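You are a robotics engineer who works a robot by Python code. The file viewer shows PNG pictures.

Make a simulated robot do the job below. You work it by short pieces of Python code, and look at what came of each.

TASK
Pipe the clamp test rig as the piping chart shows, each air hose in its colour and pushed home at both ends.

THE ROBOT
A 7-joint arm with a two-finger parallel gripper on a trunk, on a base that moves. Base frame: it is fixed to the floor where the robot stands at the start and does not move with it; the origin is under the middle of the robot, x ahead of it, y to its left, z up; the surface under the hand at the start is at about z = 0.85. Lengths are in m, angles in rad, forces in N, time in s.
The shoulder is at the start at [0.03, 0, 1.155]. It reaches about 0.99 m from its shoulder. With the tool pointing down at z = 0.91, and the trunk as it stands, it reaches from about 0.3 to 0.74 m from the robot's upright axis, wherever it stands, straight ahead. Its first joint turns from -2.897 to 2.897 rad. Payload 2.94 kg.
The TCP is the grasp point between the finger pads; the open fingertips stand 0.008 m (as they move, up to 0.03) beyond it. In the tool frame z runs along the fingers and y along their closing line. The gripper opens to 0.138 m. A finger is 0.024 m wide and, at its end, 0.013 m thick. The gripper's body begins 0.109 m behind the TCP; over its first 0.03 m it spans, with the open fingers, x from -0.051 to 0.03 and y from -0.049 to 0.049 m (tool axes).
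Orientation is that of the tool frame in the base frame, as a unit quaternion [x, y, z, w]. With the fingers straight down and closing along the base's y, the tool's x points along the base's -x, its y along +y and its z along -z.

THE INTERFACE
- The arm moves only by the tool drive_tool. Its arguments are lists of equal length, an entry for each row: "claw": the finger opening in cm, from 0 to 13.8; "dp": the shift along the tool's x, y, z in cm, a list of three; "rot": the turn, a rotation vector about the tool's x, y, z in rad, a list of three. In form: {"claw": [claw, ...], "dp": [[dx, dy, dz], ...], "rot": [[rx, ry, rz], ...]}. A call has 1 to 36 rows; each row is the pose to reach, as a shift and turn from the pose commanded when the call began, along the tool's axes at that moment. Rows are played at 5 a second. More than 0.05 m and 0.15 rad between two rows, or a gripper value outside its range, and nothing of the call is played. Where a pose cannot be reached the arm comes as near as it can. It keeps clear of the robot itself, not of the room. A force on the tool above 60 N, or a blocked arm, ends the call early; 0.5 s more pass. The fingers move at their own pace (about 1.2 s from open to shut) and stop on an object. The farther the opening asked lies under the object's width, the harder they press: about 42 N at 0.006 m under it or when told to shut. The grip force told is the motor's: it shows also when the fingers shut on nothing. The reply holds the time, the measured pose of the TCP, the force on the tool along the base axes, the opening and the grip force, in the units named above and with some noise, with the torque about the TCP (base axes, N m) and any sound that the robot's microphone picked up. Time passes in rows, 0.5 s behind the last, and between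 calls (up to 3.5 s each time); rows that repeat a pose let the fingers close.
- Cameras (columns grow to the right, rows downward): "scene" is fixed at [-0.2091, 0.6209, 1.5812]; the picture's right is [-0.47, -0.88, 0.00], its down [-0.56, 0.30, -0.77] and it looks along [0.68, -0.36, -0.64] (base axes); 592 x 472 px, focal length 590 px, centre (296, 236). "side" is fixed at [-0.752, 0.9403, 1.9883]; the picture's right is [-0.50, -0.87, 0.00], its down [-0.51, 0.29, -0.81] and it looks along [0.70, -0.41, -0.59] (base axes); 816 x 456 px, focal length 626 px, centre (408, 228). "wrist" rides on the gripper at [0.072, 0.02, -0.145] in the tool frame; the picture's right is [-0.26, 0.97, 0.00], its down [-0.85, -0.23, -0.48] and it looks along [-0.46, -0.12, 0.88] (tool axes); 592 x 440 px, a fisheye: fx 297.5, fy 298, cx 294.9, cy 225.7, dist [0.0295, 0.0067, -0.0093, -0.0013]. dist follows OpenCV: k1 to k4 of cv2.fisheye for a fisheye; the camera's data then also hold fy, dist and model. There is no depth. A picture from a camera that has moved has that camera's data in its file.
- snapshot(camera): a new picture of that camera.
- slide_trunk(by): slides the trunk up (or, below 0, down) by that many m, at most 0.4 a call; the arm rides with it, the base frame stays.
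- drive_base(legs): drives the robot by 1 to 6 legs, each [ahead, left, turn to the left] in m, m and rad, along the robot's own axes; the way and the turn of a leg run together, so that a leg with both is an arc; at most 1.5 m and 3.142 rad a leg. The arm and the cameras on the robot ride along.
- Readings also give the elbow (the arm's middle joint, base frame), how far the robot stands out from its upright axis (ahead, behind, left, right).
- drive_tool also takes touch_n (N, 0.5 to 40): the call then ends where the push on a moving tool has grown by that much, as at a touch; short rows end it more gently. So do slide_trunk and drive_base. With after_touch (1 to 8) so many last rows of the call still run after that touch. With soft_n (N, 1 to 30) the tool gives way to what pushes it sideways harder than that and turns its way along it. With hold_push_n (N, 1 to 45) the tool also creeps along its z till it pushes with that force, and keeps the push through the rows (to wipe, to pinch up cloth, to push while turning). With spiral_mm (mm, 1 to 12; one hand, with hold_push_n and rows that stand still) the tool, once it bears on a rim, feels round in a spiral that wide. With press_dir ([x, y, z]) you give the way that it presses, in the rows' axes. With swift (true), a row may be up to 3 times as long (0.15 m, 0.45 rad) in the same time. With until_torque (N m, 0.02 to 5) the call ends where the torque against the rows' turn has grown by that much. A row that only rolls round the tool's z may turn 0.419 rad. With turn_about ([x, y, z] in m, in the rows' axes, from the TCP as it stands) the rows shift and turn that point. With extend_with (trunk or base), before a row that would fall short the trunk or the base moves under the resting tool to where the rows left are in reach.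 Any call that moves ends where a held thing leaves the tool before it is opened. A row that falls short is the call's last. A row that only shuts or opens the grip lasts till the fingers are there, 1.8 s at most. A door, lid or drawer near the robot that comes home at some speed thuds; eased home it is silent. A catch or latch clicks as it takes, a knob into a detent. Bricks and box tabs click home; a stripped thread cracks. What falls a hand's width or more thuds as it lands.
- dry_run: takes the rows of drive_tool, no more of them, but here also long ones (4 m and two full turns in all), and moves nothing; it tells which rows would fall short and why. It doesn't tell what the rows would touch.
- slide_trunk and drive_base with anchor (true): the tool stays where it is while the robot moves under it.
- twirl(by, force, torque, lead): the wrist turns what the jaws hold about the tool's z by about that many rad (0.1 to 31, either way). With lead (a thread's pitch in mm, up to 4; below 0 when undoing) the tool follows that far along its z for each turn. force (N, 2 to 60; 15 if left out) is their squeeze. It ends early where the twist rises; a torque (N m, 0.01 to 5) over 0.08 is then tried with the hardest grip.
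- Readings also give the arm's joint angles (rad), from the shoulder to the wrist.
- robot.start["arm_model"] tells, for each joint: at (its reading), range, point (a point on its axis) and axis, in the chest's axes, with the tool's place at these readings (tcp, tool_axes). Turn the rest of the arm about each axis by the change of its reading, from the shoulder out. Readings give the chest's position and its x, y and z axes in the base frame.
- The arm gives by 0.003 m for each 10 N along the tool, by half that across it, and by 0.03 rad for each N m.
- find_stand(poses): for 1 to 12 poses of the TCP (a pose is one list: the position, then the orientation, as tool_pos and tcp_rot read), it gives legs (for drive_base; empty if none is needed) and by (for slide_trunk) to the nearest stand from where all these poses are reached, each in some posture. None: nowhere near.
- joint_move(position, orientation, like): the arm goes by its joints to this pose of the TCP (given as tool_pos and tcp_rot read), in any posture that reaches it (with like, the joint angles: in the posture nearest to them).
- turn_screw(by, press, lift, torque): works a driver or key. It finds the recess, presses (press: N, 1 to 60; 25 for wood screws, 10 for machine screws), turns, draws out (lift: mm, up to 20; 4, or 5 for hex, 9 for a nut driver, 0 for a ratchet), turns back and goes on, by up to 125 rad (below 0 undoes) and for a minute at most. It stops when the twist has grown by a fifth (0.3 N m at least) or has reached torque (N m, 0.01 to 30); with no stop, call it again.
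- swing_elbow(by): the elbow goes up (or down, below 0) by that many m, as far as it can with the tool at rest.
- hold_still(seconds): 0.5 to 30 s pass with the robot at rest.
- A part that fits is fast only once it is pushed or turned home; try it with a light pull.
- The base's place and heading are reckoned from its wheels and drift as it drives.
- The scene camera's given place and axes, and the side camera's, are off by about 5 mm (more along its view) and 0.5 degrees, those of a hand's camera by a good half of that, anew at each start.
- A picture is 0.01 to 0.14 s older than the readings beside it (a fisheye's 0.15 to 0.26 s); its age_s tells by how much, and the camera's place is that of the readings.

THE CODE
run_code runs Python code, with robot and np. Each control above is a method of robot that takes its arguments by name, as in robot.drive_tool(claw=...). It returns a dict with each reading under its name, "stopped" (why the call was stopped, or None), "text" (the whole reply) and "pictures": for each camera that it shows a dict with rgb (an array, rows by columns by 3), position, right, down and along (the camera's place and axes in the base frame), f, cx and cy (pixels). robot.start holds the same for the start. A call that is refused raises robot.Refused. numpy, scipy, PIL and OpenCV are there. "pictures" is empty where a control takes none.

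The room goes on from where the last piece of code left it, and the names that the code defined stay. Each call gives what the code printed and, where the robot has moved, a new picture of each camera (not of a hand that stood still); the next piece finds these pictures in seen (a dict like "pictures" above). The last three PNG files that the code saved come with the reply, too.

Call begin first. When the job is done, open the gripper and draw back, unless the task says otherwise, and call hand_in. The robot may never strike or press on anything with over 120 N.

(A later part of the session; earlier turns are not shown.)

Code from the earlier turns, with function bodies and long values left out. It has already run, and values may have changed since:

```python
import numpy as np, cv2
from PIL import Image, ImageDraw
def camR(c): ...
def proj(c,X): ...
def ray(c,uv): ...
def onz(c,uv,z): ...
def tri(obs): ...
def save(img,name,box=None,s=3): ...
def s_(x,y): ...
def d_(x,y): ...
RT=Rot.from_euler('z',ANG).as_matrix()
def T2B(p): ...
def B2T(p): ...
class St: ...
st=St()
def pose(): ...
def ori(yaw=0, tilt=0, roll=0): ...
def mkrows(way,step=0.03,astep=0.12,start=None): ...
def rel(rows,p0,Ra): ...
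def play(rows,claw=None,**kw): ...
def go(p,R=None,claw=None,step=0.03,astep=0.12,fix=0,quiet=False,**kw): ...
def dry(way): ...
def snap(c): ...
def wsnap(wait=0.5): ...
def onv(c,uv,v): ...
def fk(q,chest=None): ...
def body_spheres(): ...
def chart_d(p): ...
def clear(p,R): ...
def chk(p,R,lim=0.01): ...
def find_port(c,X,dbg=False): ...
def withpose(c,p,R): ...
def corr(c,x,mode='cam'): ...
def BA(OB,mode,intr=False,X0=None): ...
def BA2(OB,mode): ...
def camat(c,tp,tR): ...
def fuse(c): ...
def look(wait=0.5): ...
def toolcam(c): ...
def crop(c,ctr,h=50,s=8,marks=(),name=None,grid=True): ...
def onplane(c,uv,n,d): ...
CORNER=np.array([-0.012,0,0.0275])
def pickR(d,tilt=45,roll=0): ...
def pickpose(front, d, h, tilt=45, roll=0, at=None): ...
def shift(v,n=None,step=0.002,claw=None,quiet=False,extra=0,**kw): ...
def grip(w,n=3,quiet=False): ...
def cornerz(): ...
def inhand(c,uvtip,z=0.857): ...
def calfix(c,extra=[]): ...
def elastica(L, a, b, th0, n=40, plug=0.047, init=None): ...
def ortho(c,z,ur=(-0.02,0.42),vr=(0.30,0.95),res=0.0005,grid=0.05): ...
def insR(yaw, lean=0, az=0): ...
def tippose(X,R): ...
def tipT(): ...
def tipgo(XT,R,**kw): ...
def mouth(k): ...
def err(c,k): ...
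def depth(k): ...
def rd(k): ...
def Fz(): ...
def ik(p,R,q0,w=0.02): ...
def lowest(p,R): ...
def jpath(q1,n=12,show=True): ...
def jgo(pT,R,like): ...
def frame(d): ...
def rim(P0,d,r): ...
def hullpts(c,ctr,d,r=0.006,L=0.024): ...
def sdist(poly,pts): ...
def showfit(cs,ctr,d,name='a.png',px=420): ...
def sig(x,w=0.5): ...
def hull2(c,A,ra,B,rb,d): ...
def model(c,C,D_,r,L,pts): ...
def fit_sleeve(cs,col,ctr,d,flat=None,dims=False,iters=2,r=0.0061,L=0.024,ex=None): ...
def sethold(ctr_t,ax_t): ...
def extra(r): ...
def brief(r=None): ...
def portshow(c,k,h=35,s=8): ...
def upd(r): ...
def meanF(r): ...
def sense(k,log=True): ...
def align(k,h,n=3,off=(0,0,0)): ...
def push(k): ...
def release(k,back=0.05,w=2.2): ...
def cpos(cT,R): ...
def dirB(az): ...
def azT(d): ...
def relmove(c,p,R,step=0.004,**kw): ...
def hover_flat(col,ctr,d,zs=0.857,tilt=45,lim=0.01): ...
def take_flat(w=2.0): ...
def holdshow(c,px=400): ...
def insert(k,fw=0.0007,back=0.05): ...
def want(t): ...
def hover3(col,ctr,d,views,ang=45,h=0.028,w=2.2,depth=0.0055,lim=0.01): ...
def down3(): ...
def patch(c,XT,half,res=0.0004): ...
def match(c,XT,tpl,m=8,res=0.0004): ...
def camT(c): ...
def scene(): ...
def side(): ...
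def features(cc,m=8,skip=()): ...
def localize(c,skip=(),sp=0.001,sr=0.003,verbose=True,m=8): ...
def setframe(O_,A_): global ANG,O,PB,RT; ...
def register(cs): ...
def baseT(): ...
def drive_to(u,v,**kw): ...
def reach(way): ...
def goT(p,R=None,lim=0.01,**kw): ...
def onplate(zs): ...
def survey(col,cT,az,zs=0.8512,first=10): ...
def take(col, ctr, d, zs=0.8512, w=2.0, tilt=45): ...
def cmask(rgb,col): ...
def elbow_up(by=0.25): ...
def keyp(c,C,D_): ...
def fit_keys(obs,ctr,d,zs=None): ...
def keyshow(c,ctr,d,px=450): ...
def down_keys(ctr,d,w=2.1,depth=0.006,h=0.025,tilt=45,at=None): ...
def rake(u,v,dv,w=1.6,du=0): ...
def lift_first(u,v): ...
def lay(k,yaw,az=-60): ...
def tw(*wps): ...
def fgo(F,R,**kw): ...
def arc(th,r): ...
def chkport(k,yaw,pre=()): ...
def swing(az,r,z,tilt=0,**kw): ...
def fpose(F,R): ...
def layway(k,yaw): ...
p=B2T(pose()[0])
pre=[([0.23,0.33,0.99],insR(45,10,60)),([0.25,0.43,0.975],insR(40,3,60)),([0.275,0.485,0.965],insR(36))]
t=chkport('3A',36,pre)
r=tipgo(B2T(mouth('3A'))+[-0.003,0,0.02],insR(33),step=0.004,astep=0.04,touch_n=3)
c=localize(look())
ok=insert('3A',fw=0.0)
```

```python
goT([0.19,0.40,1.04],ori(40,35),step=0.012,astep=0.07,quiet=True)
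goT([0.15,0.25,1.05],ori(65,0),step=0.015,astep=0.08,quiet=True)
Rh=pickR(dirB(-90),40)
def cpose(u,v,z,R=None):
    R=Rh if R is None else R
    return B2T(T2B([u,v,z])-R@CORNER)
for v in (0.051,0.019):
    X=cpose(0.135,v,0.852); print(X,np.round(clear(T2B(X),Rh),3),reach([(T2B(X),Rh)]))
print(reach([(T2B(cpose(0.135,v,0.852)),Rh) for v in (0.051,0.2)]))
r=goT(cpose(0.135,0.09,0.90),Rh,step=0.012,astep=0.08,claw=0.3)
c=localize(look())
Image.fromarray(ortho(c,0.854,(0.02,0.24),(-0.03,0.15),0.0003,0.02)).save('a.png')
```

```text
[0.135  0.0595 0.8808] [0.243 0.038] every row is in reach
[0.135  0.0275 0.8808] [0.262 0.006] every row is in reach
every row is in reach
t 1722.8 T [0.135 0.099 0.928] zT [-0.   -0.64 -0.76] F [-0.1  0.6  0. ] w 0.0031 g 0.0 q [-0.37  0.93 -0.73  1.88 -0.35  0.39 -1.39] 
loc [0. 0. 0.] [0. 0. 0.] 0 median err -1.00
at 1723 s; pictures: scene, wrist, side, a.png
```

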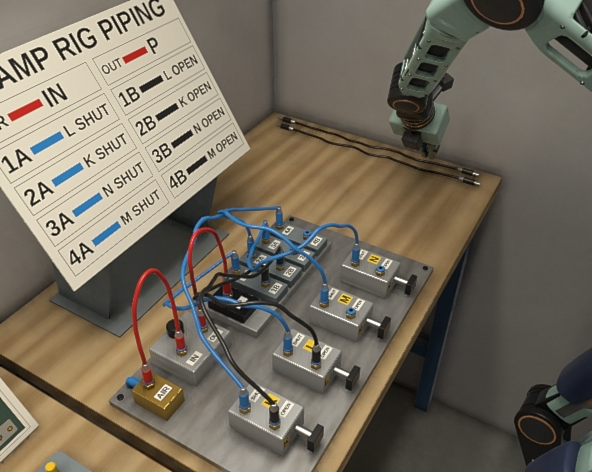

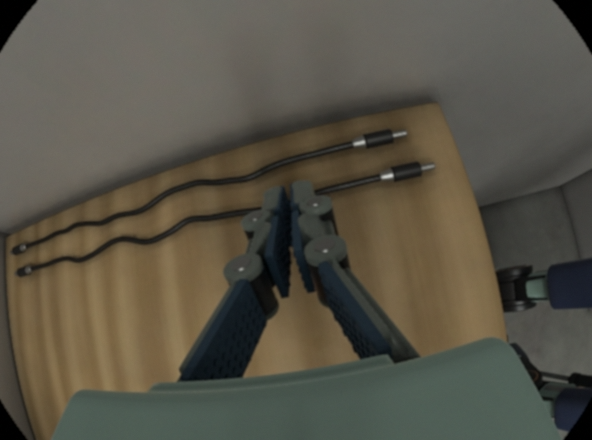

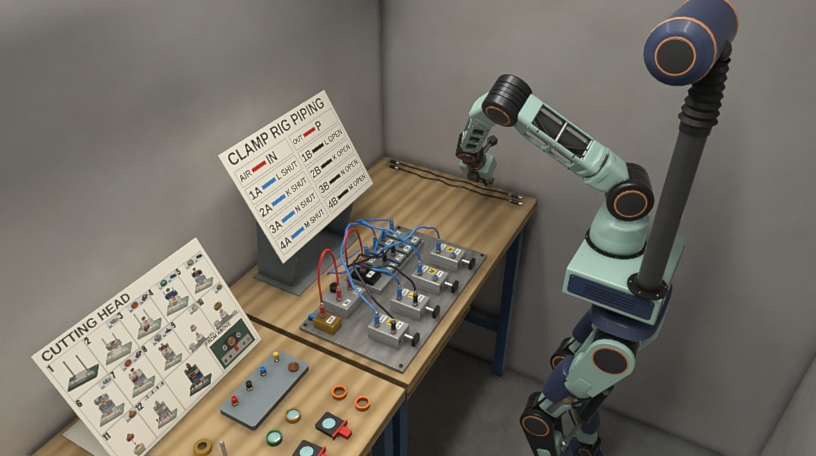

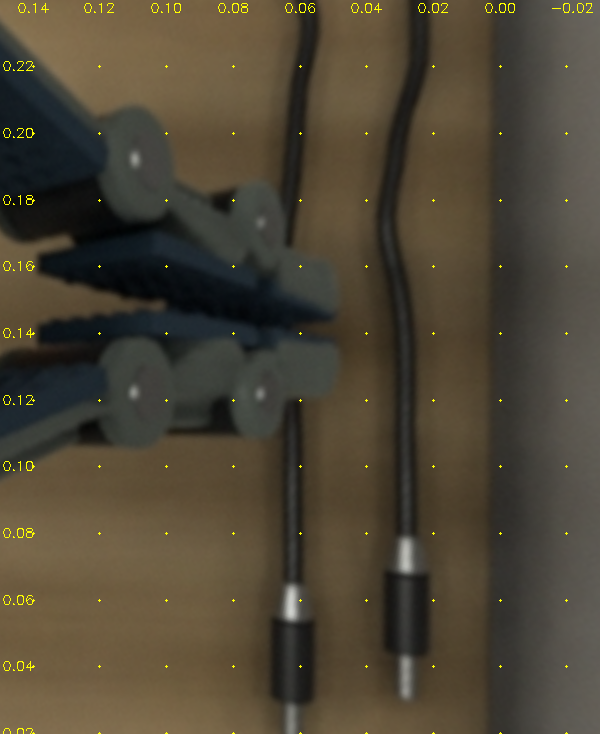

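```python
def hook(u,v,v1,lim=0.01):
    goT(cpose(u,v,0.875),Rh,step=0.005,quiet=True,touch_n=4,lim=lim)
    r=shift([0,0,-0.028],step=0.0015,touch_n=3); cz=cornerz(); print('corner',cz)
    if r['stopped'] and cz<0.8545:
        shift([0,0,0.0008],n=1,quiet=True)
        shift(RT@[0,v1-v,0],step=0.005,touch_n=6)
        shift(RT@[0,-0.006,0.003],n=2,quiet=True)
        shift([0,0,0.04],step=0.008,quiet=True)
        return True
    return False
print(hook(0.135,0.051,0.19))
r=goT([0.10,0.19,0.99],ori(10,-10),step=0.012,astep=0.08,claw=3.5)
c=localize(look())
Image.fromarray(ortho(c,0.857,(-0.02,0.3),(-0.02,0.3),0.0005)).save('a.png')
```

```text
t 1730.0 T [0.134 0.06  0.878] zT [-0.   -0.64 -0.77] F [ 0.2 -0.2  0.2] w 0.0031 g 0.1 q [-0.26  1.06 -0.69  1.81 -0.35  0.3  -1.38] ['stopped in row 19: the force on the tool changed by as much as was asked; the commanded pose now lies on the r']
corner 0.8496179987147415
t 1736.5 T [0.132 0.199 0.88 ] zT [ 0.   -0.64 -0.77] F [0.  0.  0.7] w 0.0031 g 0.0 q [-0.57  1.02 -0.69  1.91 -0.3   0.43 -1.19] 
True
t 1742.8 T [0.101 0.19  0.99 ] zT [-0.17 -0.03 -0.98] F [0.1 0.2 0.6] w 0.0351 g 0.1 q [-0.16  0.68 -0.67  1.75  0.35  1.   -0.86] 
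loc [ 0.2  0.4 -0.3] [-0.9 -0.1  0.1] 7 median err 0.32
at 1743 s; pictures: scene, wrist, side, a.png
```

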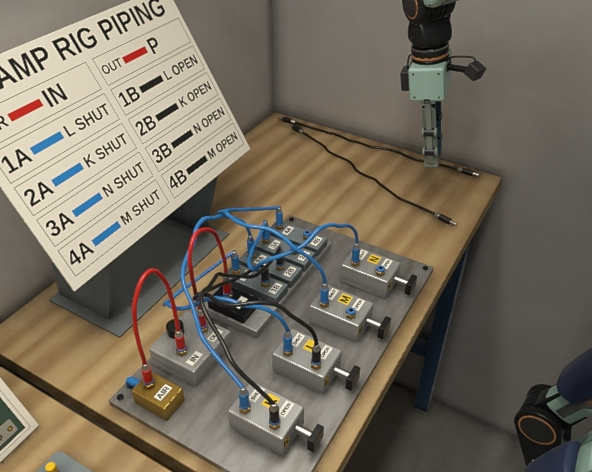

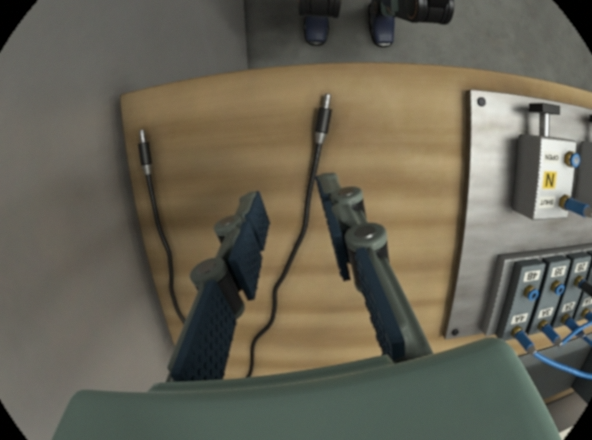

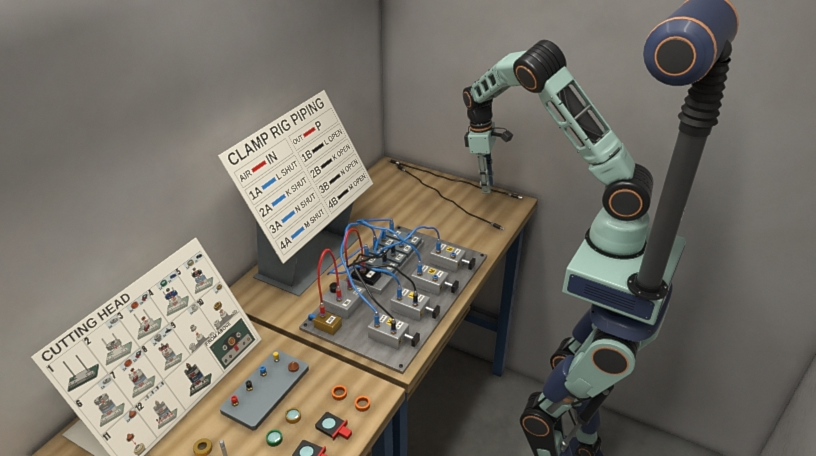

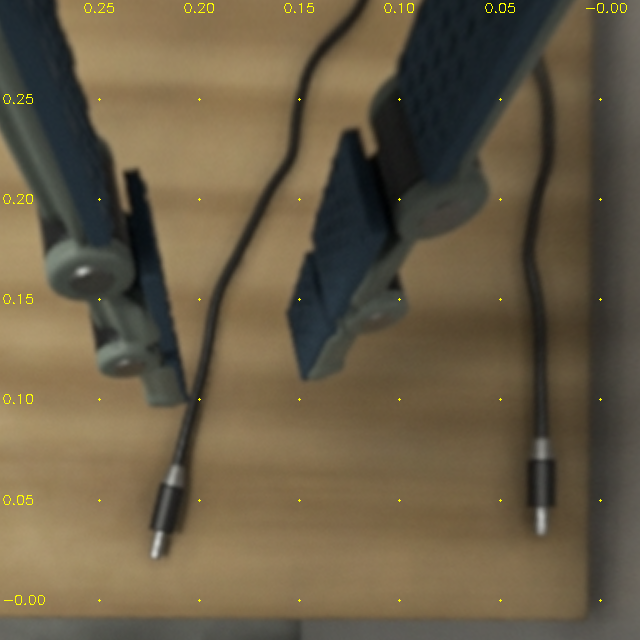

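```python
ctr,d=hover_flat('black',T2B([0.046,0.216,0.857]),dirB(167))
ok=take_flat(); print(ok)
```

```text
fit [0.0466 0.2184 0.857 ] az 167.4 rms 0.31 move [ 1.6  1.  -3.9]
touch True corner over surface 0.5 mm
in tool [-0.0066  0.0009  0.0241] [ 0.7044 -0.0295  0.7092] rms 0.37
t 1753.1 T [0.06  0.214 0.879] zT [-0.69  0.16 -0.7 ] F [-0.3 -0.3  0.7] w 0.0129 g 41.9 q [-0.03  1.27 -0.62  1.23  0.4   1.59 -0.44] 
True
at 1754 s; pictures: scene, wrist, side, a.png
```

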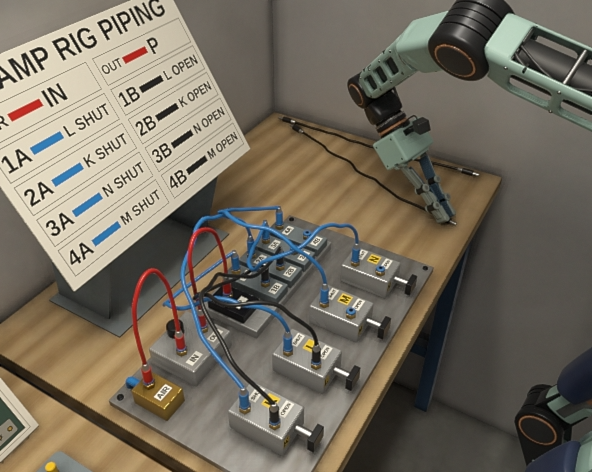

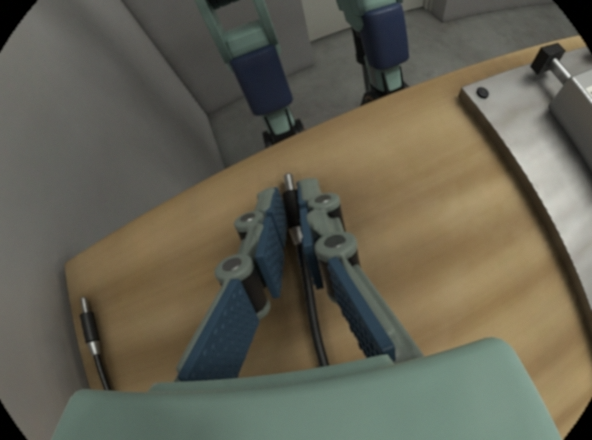

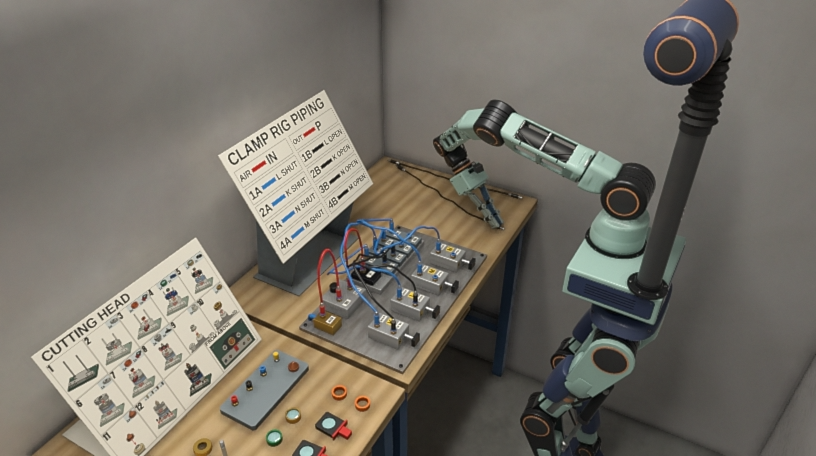

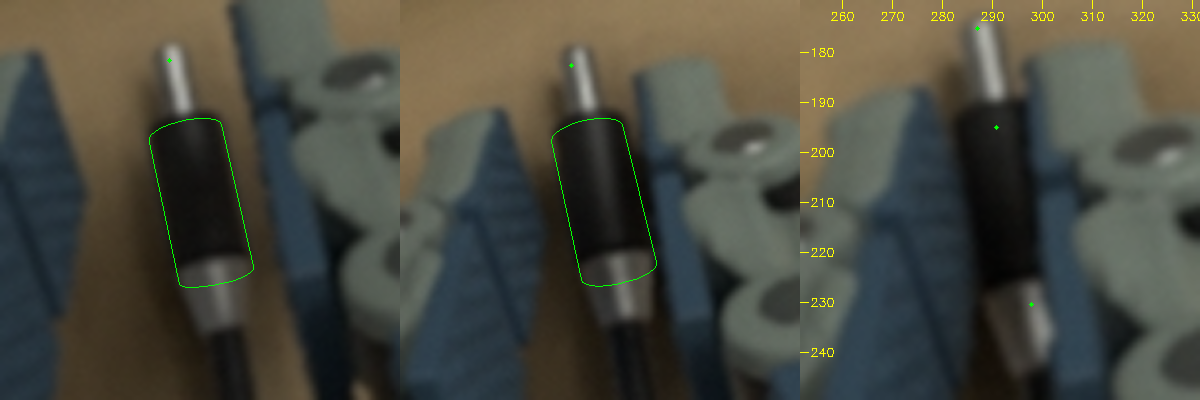

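```python
sethold([-0.0055,0,0.0252],[0.707,0,0.707])
p=B2T(pose()[0])
goT(p+[0.0,0.01,0.05],ori(-8,-35),step=0.01,astep=0.06,quiet=True)
goT([0.17,0.26,1.06],ori(0,-15),step=0.012,astep=0.06,quiet=True)
drive_to(-0.48,0.39)
c=look(); register([c]); print(baseT())
tipgo([0.03,0.27,1.215],insR(-10,35,-10),step=0.012,astep=0.06,quiet=True)
r=tipgo([-0.005,0.265,1.215],insR(-30,30,-60),step=0.006,astep=0.04)
print('elbow',B2T(r['elbow']).round(2))
upd(robot.hold_still(seconds=6))
c=look(); s=scene()
```

```text
t 1760.3 T [0.044 0.268 1.06 ] zT [-0.25 -0.   -0.97] F [-0.4  0.  -0.2] w 0.0129 g 41.1 q [-0.25  0.77 -0.69  1.38  0.36  1.39 -0.5 ] 
base (array([-0.479 ,  0.3897]), np.float64(-2.4431228592749545))
reg 8 [-1.2  0.6 -0.3  0. ] med 0.07
reg 11 [ 0.   0.1 -0.   0.1] med 0.09
reg 11 [-0. -0.  0.  0.] med 0.08
(array([-0.4788,  0.3884]), np.float64(-2.426460327181687))
t 1767.8 T [-0.012  0.255  1.26 ] zT [ 0.39  0.03 -0.92] F [ 0.7 -0.3  0. ] w 0.0129 g 42.5 q [-0.55 -0.11 -0.84  1.86  0.1   0.98  0.23] 
elbow [-0.45  0.36  1.55]
at 1774 s; pictures: scene, wrist, side
```

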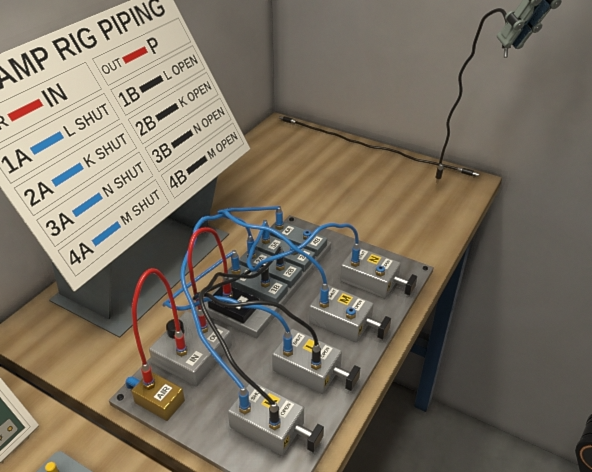

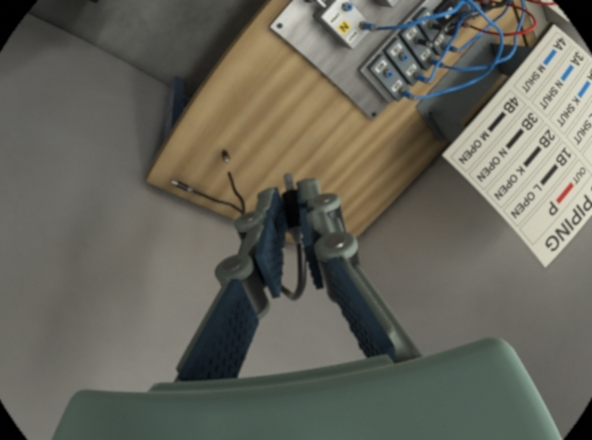

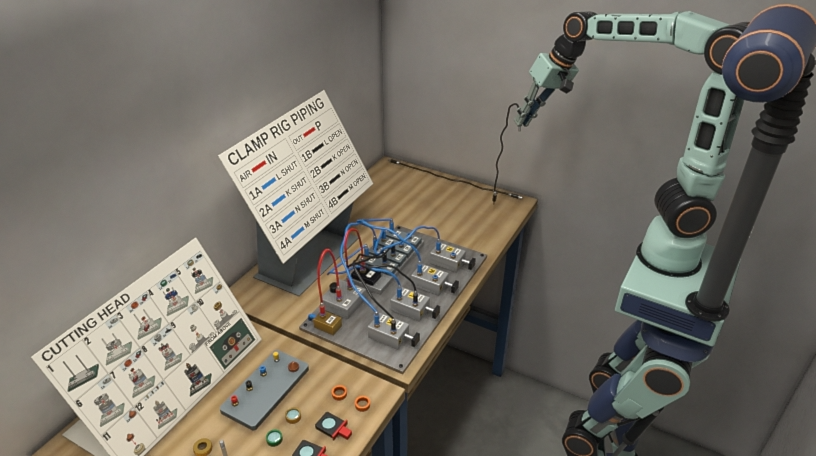

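```python
ims=[]
for i in range(3):
    upd(robot.hold_still(seconds=1.5)); c=look(); s=scene(); ims.append(np.vstack([crop(c,(228,165),25,7),crop(s,(440,170),25,7)]))
Image.fromarray(np.hstack(ims)).save('a.png')
w=[([-0.005,0.265,1.195],insR(-30,30,-60)),([0.02,0.35,1.14],insR(-25,27,-70)),([0.05,0.44,1.06],insR(-12,15,-80)),([0.07,0.47,0.975],insR(0))]
print(chkport('No',0,w))
```

```text
every row is in reach
at 1784 s; pictures: scene, wrist, side, a.png
```

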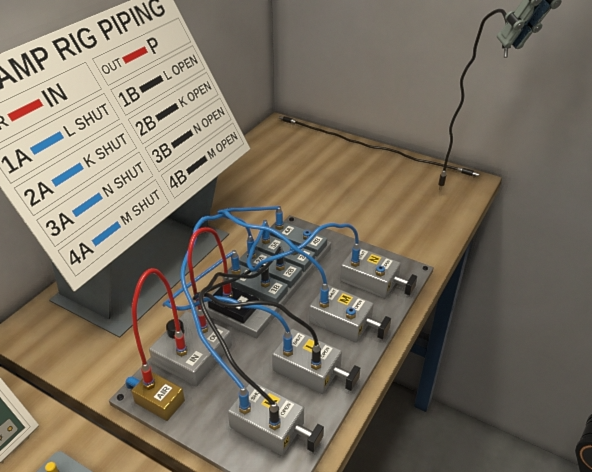

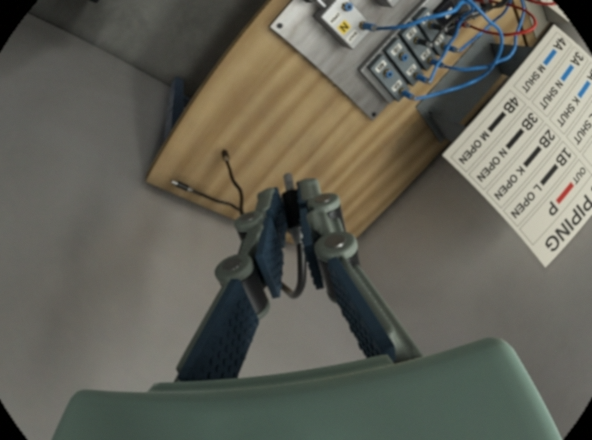

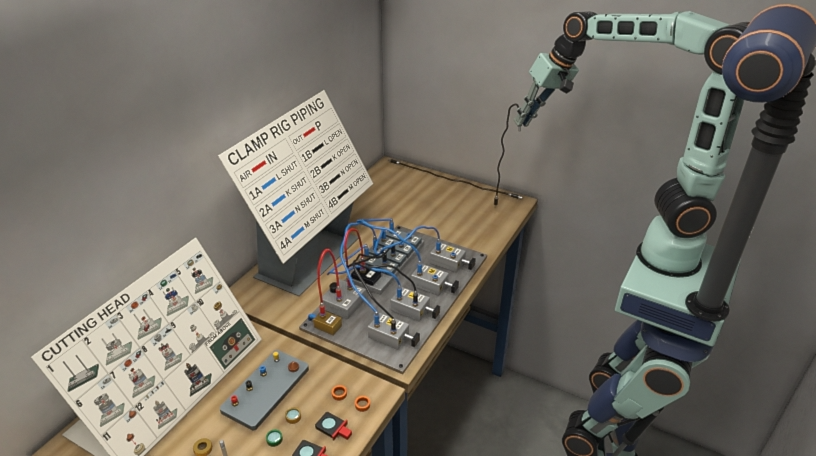

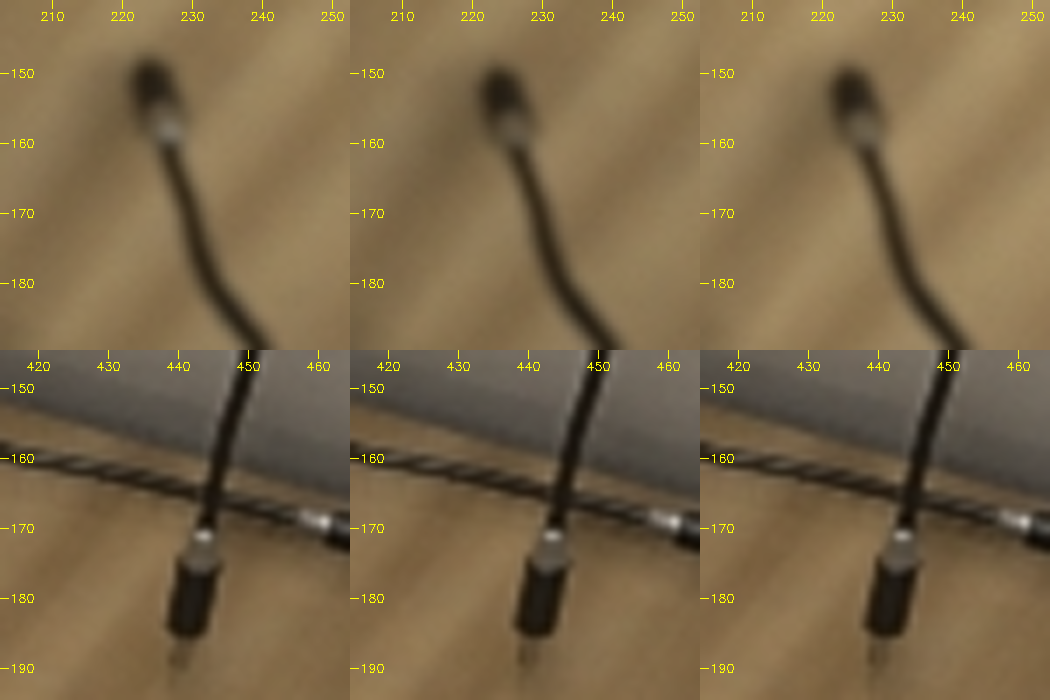

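```python
print(B2T(tri([(s,(442,180)),(c,(224.5,154))])[0]))
for a,b in w:
    r=tipgo(a,b,step=0.006,astep=0.04); print(B2T(r['elbow']).round(2))
r=tipgo(B2T(mouth('No'))+[0,0,0.02],insR(0),step=0.005,astep=0.05)
print(chkport('No',0))
```

```text
[0.0821 0.1418 0.893 ]
t 1785.3 T [-0.011  0.257  1.24 ] zT [ 0.39  0.03 -0.92] F [ 0.2 -0.2 -1.2] w 0.0129 g 42.1 q [-0.54 -0.1  -0.84  1.91  0.11  0.93  0.22] 
[-0.45  0.36  1.55]
t 1789.3 T [0.006 0.339 1.184] zT [ 0.51  0.05 -0.86] F [ 0.7 -0.4 -0.7] w 0.0129 g 41.9 q [-0.59 -0.14 -0.7   2.17  0.1   0.55  0.33] 
[-0.46  0.36  1.55]
t 1794.0 T [0.031 0.435 1.1  ] zT [ 0.65  0.04 -0.76] F [0.2 0.3 0.7] w 0.0129 g 41.1 q [-0.72  0.05 -0.58  2.39  0.06 -0.01  0.35] 
[-0.4   0.4   1.55]
t 1797.4 T [0.049 0.47  1.015] zT [ 0.71 -0.   -0.7 ] F [ 0.7  0.5 -0.4] w 0.0129 g 41.8 q [-0.8   0.4  -0.55  2.42  0.09 -0.39  0.24] 
[-0.32  0.49  1.51]
t 1799.6 T [0.055 0.47  0.976] zT [ 0.71 -0.   -0.71] F [0.  0.6 0.6] w 0.0129 g 42.1 q [-0.73  0.53 -0.47  2.4   0.05 -0.48  0.31] 
every row is in reach
at 1800 s; pictures: scene, wrist, side
```

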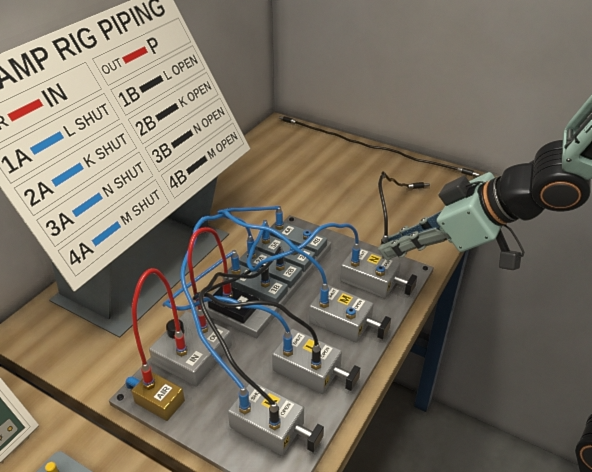

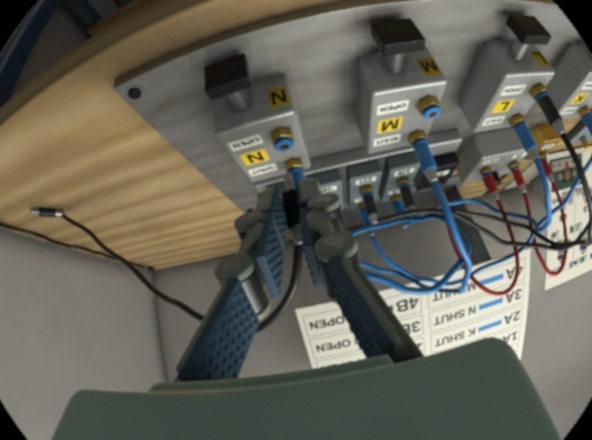

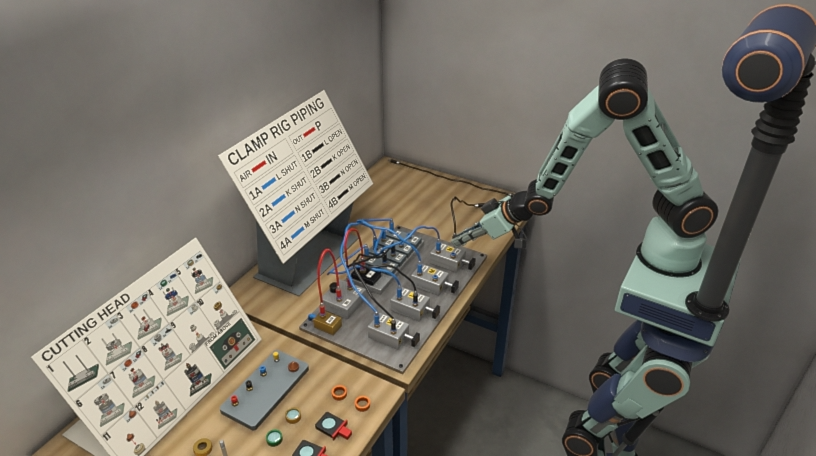

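```python
ok=insert('No',fw=0.0); print(ok); print(B2T(st.r['elbow']))
```

```text
align [-1.6 -2.  15.3] axis [-0.002 -0.003 -1.   ] ['Mo', 'N', 's1']
align [ 1.   0.6 -0.1] axis [-0.001 -0.001 -1.   ] ['Mo', 'N', 'l1B', 's1']
align [-0.2  0.3  0.4] axis [-0.003 -0.002 -1.   ] ['N', 's1']
  d(0.0 0.9 -1.1) F(-0.1 0.2 -0.1);  d(0.9 0.4 -3.9) F(-0.1 -0.4 -0.3);  d(0.4 0.3 -4.1) F(0.2 -0.2 2.4);  d(0.4 0.1 -4.6) F(0.3 0.2 3.8);  d(-0.1 -0.0 -4.6) F(0.3 -0.3 5.2);  d(-0.1 0.4 -7.8) F(0.8 -0.0 3.6);  d(0.7 -0.2 -9.5) F(-0.1 -0.4 6.9);  d(0.3 -0.0 -9.8) F(-0.8 -0.2 8.9);  d(0.1 0.2 -10.0) F(-1.3 -0.6 11.3);  d(0.6 0.1 -11.7) F(-1.8 -0.6 14.5);   SOUND 1821.4 heard: snap
  d(0.6 0.7 -14.6) F(-1.5 0.6 11.6);  d(0.8 -0.4 -14.6) F(-1.1 -0.4 12.9);  d(0.3 -0.0 -15.5) F(-2.0 -0.4 17.9);  d(1.2 0.0 -15.1) F(-1.2 0.1 22.0);
snapped True depth -15.1
  d(0.1 0.0 -15.3) F(2.6 0.5 -0.2);  d(0.1 -0.1 -14.7) F(2.7 0.7 -1.8);  d(0.6 -0.4 -14.8) F(1.1 0.1 -7.0);
pull -6.97 depth -14.8 OK
t 1833.3 T [0.022 0.472 0.975] zT [ 0.7   0.   -0.71] F [-0.6  0.3  0.1] w 0.0224 g 0.2 q [-0.78  0.49 -0.48  2.5   0.09 -0.54  0.29] 
True
[-0.2919  0.5071  1.4916]
at 1834 s; pictures: scene, wrist, side, a.png
```

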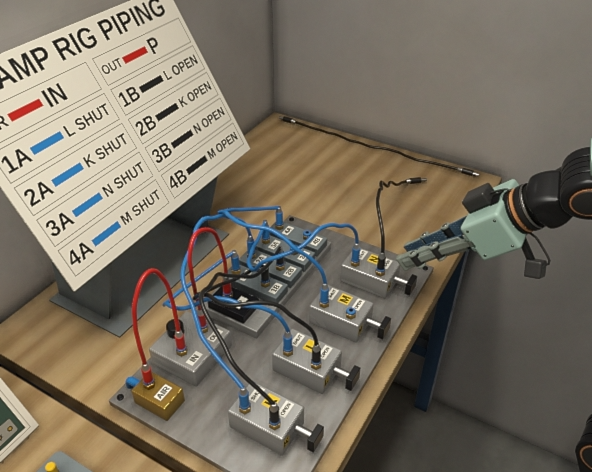

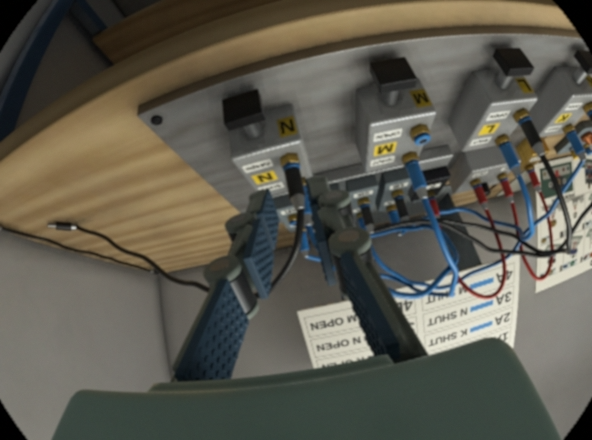

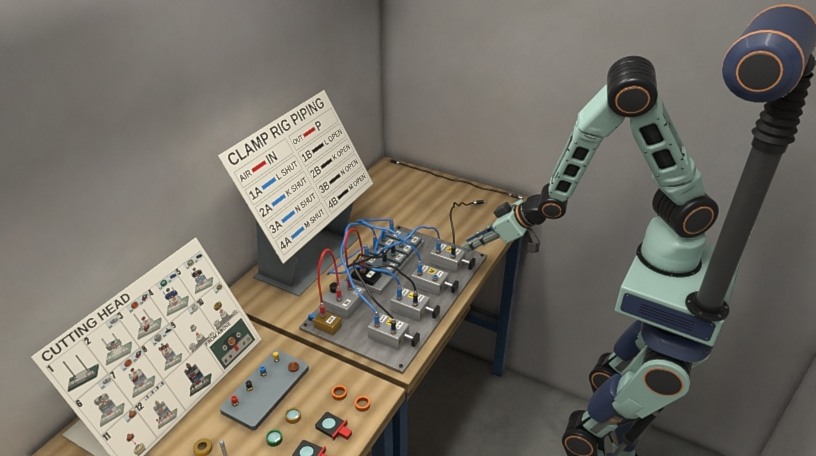

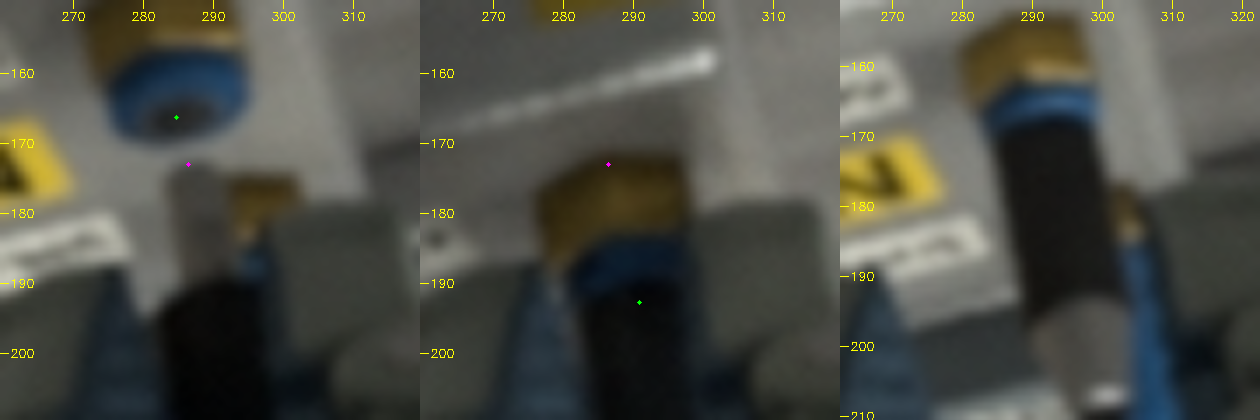

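```python
print(B2T(onz(scene(),(416,180),0.857)))
w=[([-0.02,0.46,1.04],ori(0,25)),([-0.03,0.30,1.10],ori(0,0)),([-0.01,0.17,1.08],ori(10,-5))]
print(reach([(T2B(a),b) for a,b in w]))
for a,b in w: r=goT(a,b,step=0.015,astep=0.07)
drive_to(-0.35,0.385)
c=look(); register([c]); print(baseT())
r=goT([0.135,0.115,0.97],ori(40,-10),step=0.012,astep=0.07,claw=3.5)
c=localize(look())
Image.fromarray(ortho(c,0.857,(0.02,0.3),(0.0,0.3),0.0005)).save('a.png')
```

```text
[0.1436 0.1161 0.8568]
every row is in reach
t 1835.6 T [-0.021  0.46   1.041] zT [ 0.42  0.   -0.91] F [ 0.1 -0.3  0.2] w 0.0224 g 0.1 q [-0.86  0.16 -0.63  2.36  0.03  0.23  0.18] 
t 1838.5 T [-0.032  0.3    1.099] zT [ 0.  0. -1.] F [ 0.4 -0.4 -1.3] w 0.0224 g 0.0 q [-0.38  0.28 -0.64  1.92  0.2   1.01 -0.39] 
t 1840.7 T [-0.009  0.169  1.08 ] zT [-0.08 -0.02 -1.  ] F [ 0.1 -0.8 -0.5] w 0.0224 g 0.1 q [-0.04  0.53 -0.6   1.64  0.25  1.14 -0.82] 
t 1842.2 T [0.12  0.161 1.08 ] zT [-0.08 -0.02 -1.  ] F [-0.2 -0.9 -0.8] w 0.0224 g 0.0 q [-0.04  0.52 -0.6   1.64  0.25  1.13 -0.82] 
base (array([-0.3486,  0.3833]), np.float64(-2.25457298864244))
reg 2 [0.8 0.  1.  0. ] med 0.06
reg 4 [-0.6  0.1  2.9  0. ] med 0.18
reg 4 [-0. -0.  0.  0.] med 0.17
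(array([-0.3491,  0.3853]), np.float64(-2.4847012711968386))
t 1845.4 T [0.134 0.117 0.971] zT [-0.13 -0.11 -0.98] F [-0.1  1.   0. ] w 0.0357 g 0.0 q [ 0.1   0.75 -0.44  1.58  0.16  0.93 -1.28] 
loc [ 0.8 -0.8 -0.2] [-0.8 -1.5 -0.4] 2 median err 0.15
at 1846 s; pictures: scene, wrist, side, a.png
```

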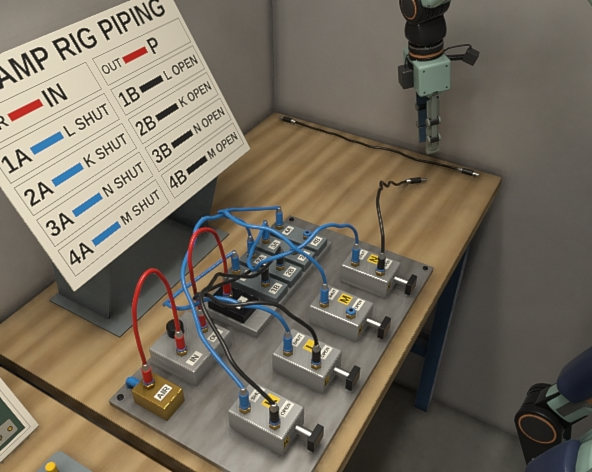

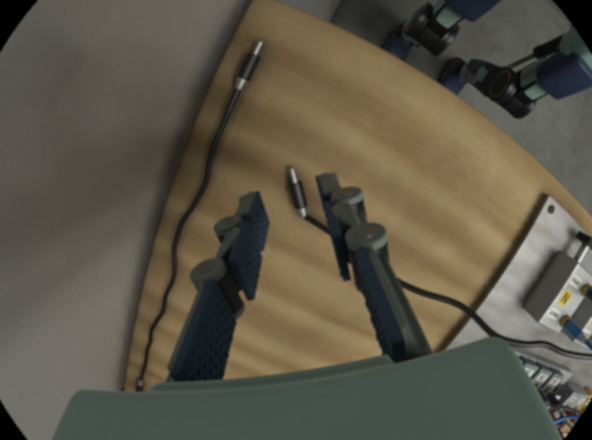

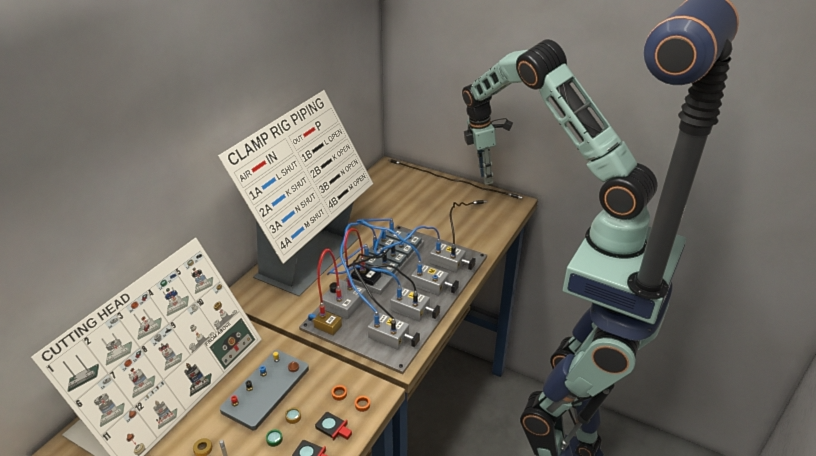

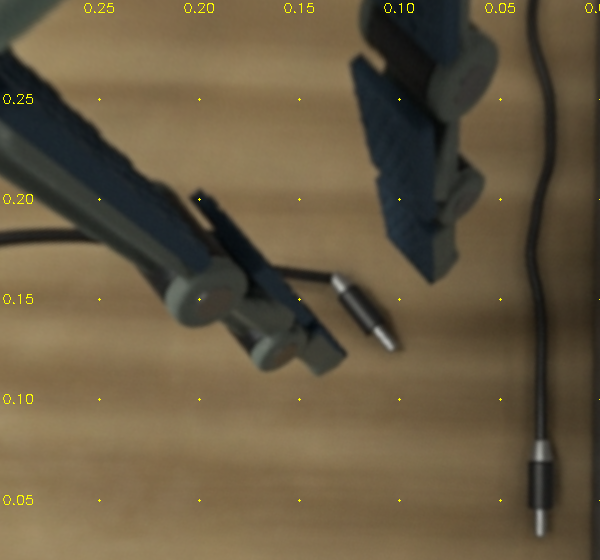

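```python
ctr=T2B([0.145,0.119,0.857]); d=dirB(221)
p,R=pickpose(ctr+d*0.012,d,-0.008,45); print(np.round(clear(p,R),3),reach([(p,R)]))
ctr,d=hover_flat('black',ctr,d)
ok=take_flat(); print(ok)
```

```text
[0.114 0.1  ] every row is in reach
fit [0.1451 0.1213 0.8568] az -136.6 rms 0.40 move [-1.1  4.1 -3.8]
fit [0.1443 0.1214 0.8568] az -140.6 rms 0.32 move [ 0.5 -1.1 -0.3]
touch True corner over surface 0.7 mm
in tool [-0.0068 -0.0004  0.024 ] [ 0.7035 -0.0608  0.7081] rms 0.38
t 1856.9 T [0.155 0.13  0.878] zT [-0.55 -0.45 -0.7 ] F [0.3 0.1 0.2] w 0.0127 g 41.5 q [-0.12  1.32 -0.58  1.04 -0.04  1.35 -0.92] 
True
at 1857 s; pictures: scene, wrist, side, a.png
```

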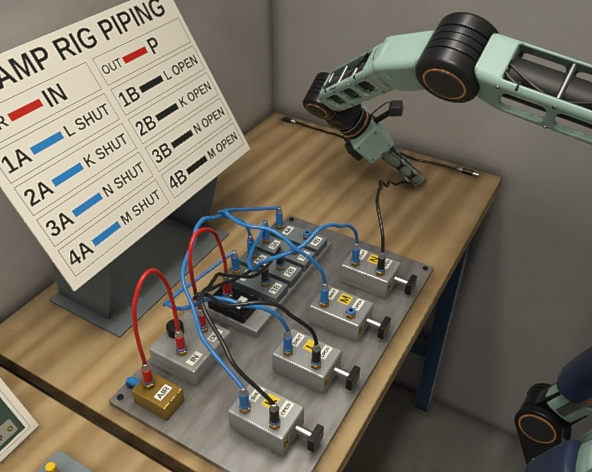

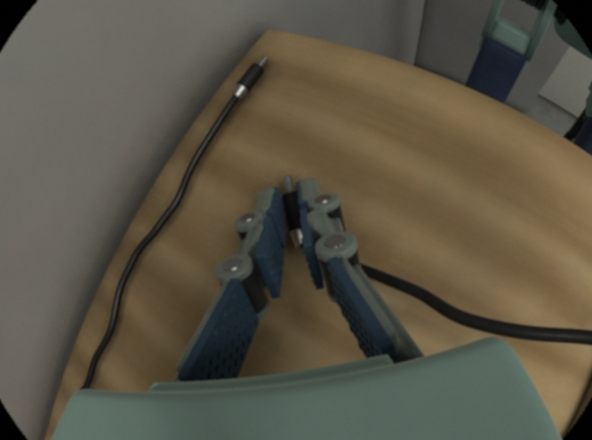

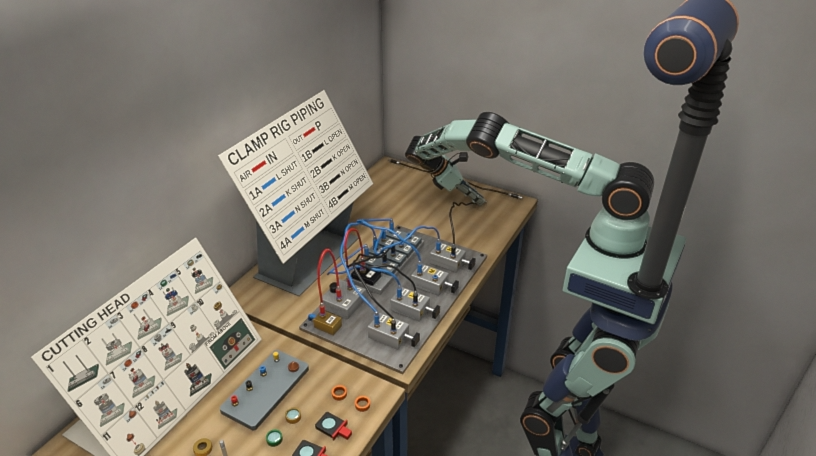

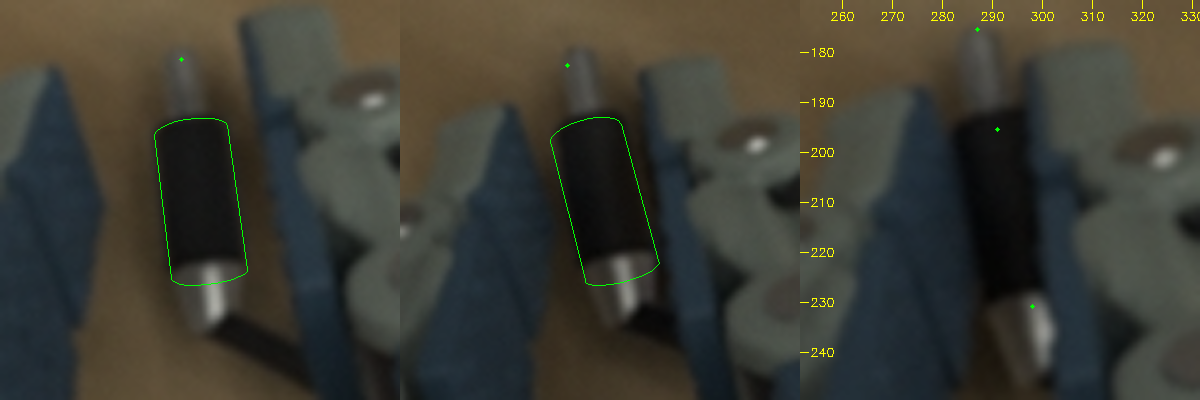

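```python
p=B2T(pose()[0])
goT(p+[0.0,0.015,0.05],ori(40,-30),step=0.01,astep=0.06,quiet=True)
goT([0.18,0.20,1.0],ori(50,0),step=0.01,astep=0.06,quiet=True)
pre=[([0.22,0.32,1.0],insR(58,10,60)),([0.23,0.42,0.98],insR(60,3,60)),([0.228,0.48,0.955],insR(60))]
t=chkport('3B',60,pre); print(t)
if 'every' in t:
    for a,b in pre: r=tipgo(a,b,step=0.007,astep=0.05); print(B2T(r['elbow']).round(2))
```

```text
every row is in reach
t 1865.7 T [0.212 0.306 1.042] zT [ 0.31  0.48 -0.82] F [ 0.2  0.2 -1.1] w 0.0127 g 42.0 q [ 0.42  0.55  0.04  1.78  0.78  0.89 -1.97] 
[-0.13  0.29  1.48]
t 1869.0 T [0.22  0.403 1.02 ] zT [ 0.33  0.58 -0.74] F [ 0.3 -0.5  0. ] w 0.0127 g 41.7 q [ 0.41  0.59  0.2   1.88  0.98  0.76 -2.11] 
[-0.11  0.29  1.47]
t 1871.4 T [0.218 0.462 0.994] zT [ 0.35  0.62 -0.7 ] F [-0.1 -0.3 -0.3] w 0.0127 g 41.4 q [ 0.39  0.64  0.29  1.96  1.15  0.64 -2.26] 
[-0.1   0.29  1.46]
at 1871 s; pictures: scene, wrist, side
```

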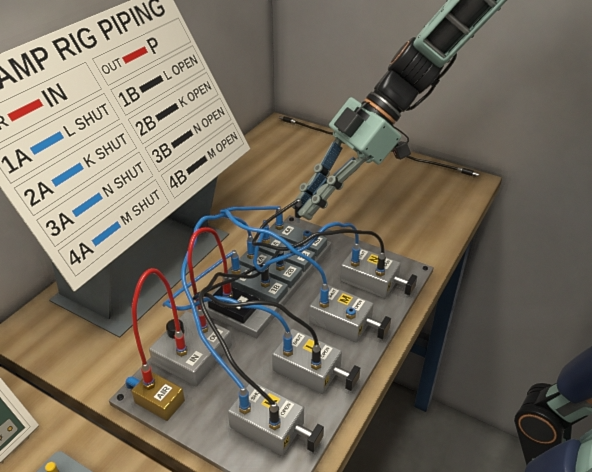

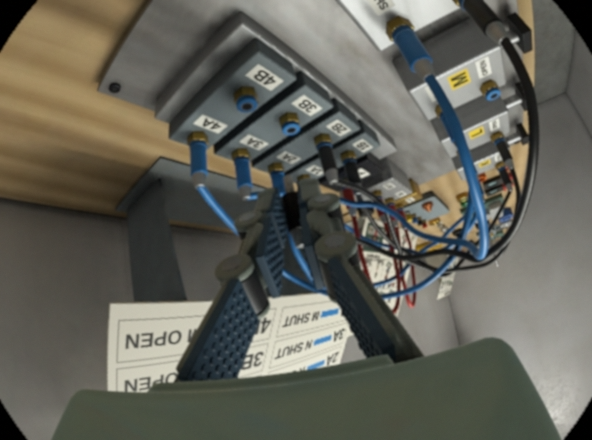

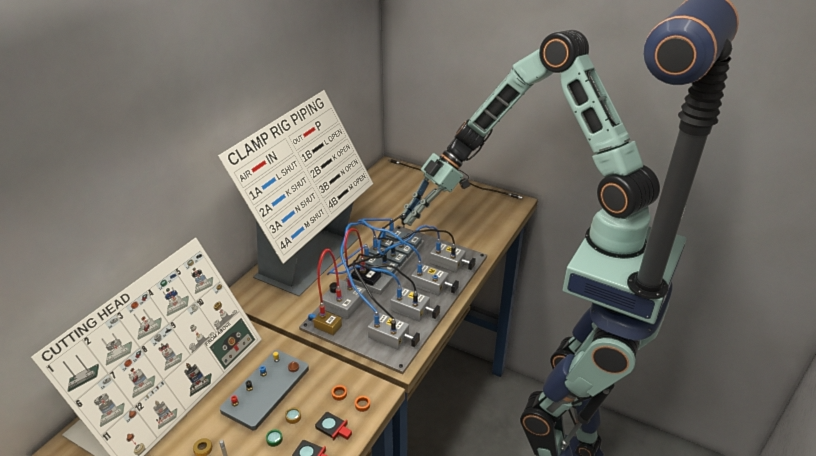

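```python
r=tipgo(B2T(mouth('3B'))+[0,0,0.02],insR(60),step=0.004,astep=0.04,touch_n=3); print(B2T(r['elbow']).round(2))
if not r['stopped']:
    ok=insert('3B',fw=0.0); print(ok); print(B2T(st.r['elbow']))
```

```text
t 1873.3 T [0.22  0.475 0.969] zT [ 0.34  0.61 -0.71] F [-0.5 -0.  -0.6] w 0.0127 g 41.7 q [ 0.37  0.7   0.31  1.96  1.2   0.57 -2.31] 
[-0.09  0.29  1.44]
align [-0.7 -0.3 14.6] axis [-0.004 -0.006 -1.   ] ['Mo', '3B', 'M', 'l1B', 'l2B', 'l3B', 'l4B']
align [ 0.5 -0.5  0. ] axis [-0.004 -0.006 -1.   ] ['Mo', 'M', 'l1B', 'l2B', 'l3B', 'l4B']
align [-0.1  0.5 -0.1] axis [-0.004 -0.006 -1.   ] ['Mo', 'M', 'l1B', 'l2B', 'l3B', 'l4B']
  d(0.7 0.9 -2.2) F(0.5 0.3 -0.1);  d(-0.2 1.3 -3.6) F(0.1 0.3 -0.1);  d(0.3 1.3 -4.8) F(0.1 0.4 1.4);  d(0.9 0.3 -6.5) F(0.2 0.1 3.3);  d(0.4 -0.0 -6.8) F(-0.4 -0.1 5.4);  d(1.0 0.4 -9.6) F(-0.3 -0.1 3.9);  d(1.0 0.5 -9.8) F(-0.2 0.2 5.5);  d(0.4 0.3 -10.6) F(-0.5 -0.1 8.5);  d(0.4 0.4 -10.9) F(-0.1 -0.3 12.4);  d(-0.1 0.6 -12.1) F(-0.2 0.1 14.7);   SOUND 1890.3 heard: snap
  d(-0.3 0.6 -15.2) F(-0.2 0.5 11.7);  d(0.7 1.6 -15.1) F(-1.0 -0.0 14.5);  d(0.6 1.1 -15.5) F(-0.7 -0.1 19.3);  d(0.2 1.8 -16.1) F(-1.2 -0.5 23.2);
snapped True depth -16.1
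  d(0.0 1.3 -16.6) F(0.9 0.7 0.5);  d(0.4 1.5 -16.2) F(-0.0 0.5 -2.5);  d(0.7 0.7 -15.4) F(-0.9 -0.5 -8.6);
pull -8.61 depth -15.4 OK
t 1903.4 T [0.2   0.445 0.968] zT [ 0.35  0.61 -0.71] F [-0.6 -0.1  0.2] w 0.0215 g 0.0 q [ 0.44  0.68  0.3   2.01  1.2   0.61 -2.38] 
True
[-0.0954  0.271   1.4518]
at 1904 s; pictures: scene, wrist, side, a.png
```

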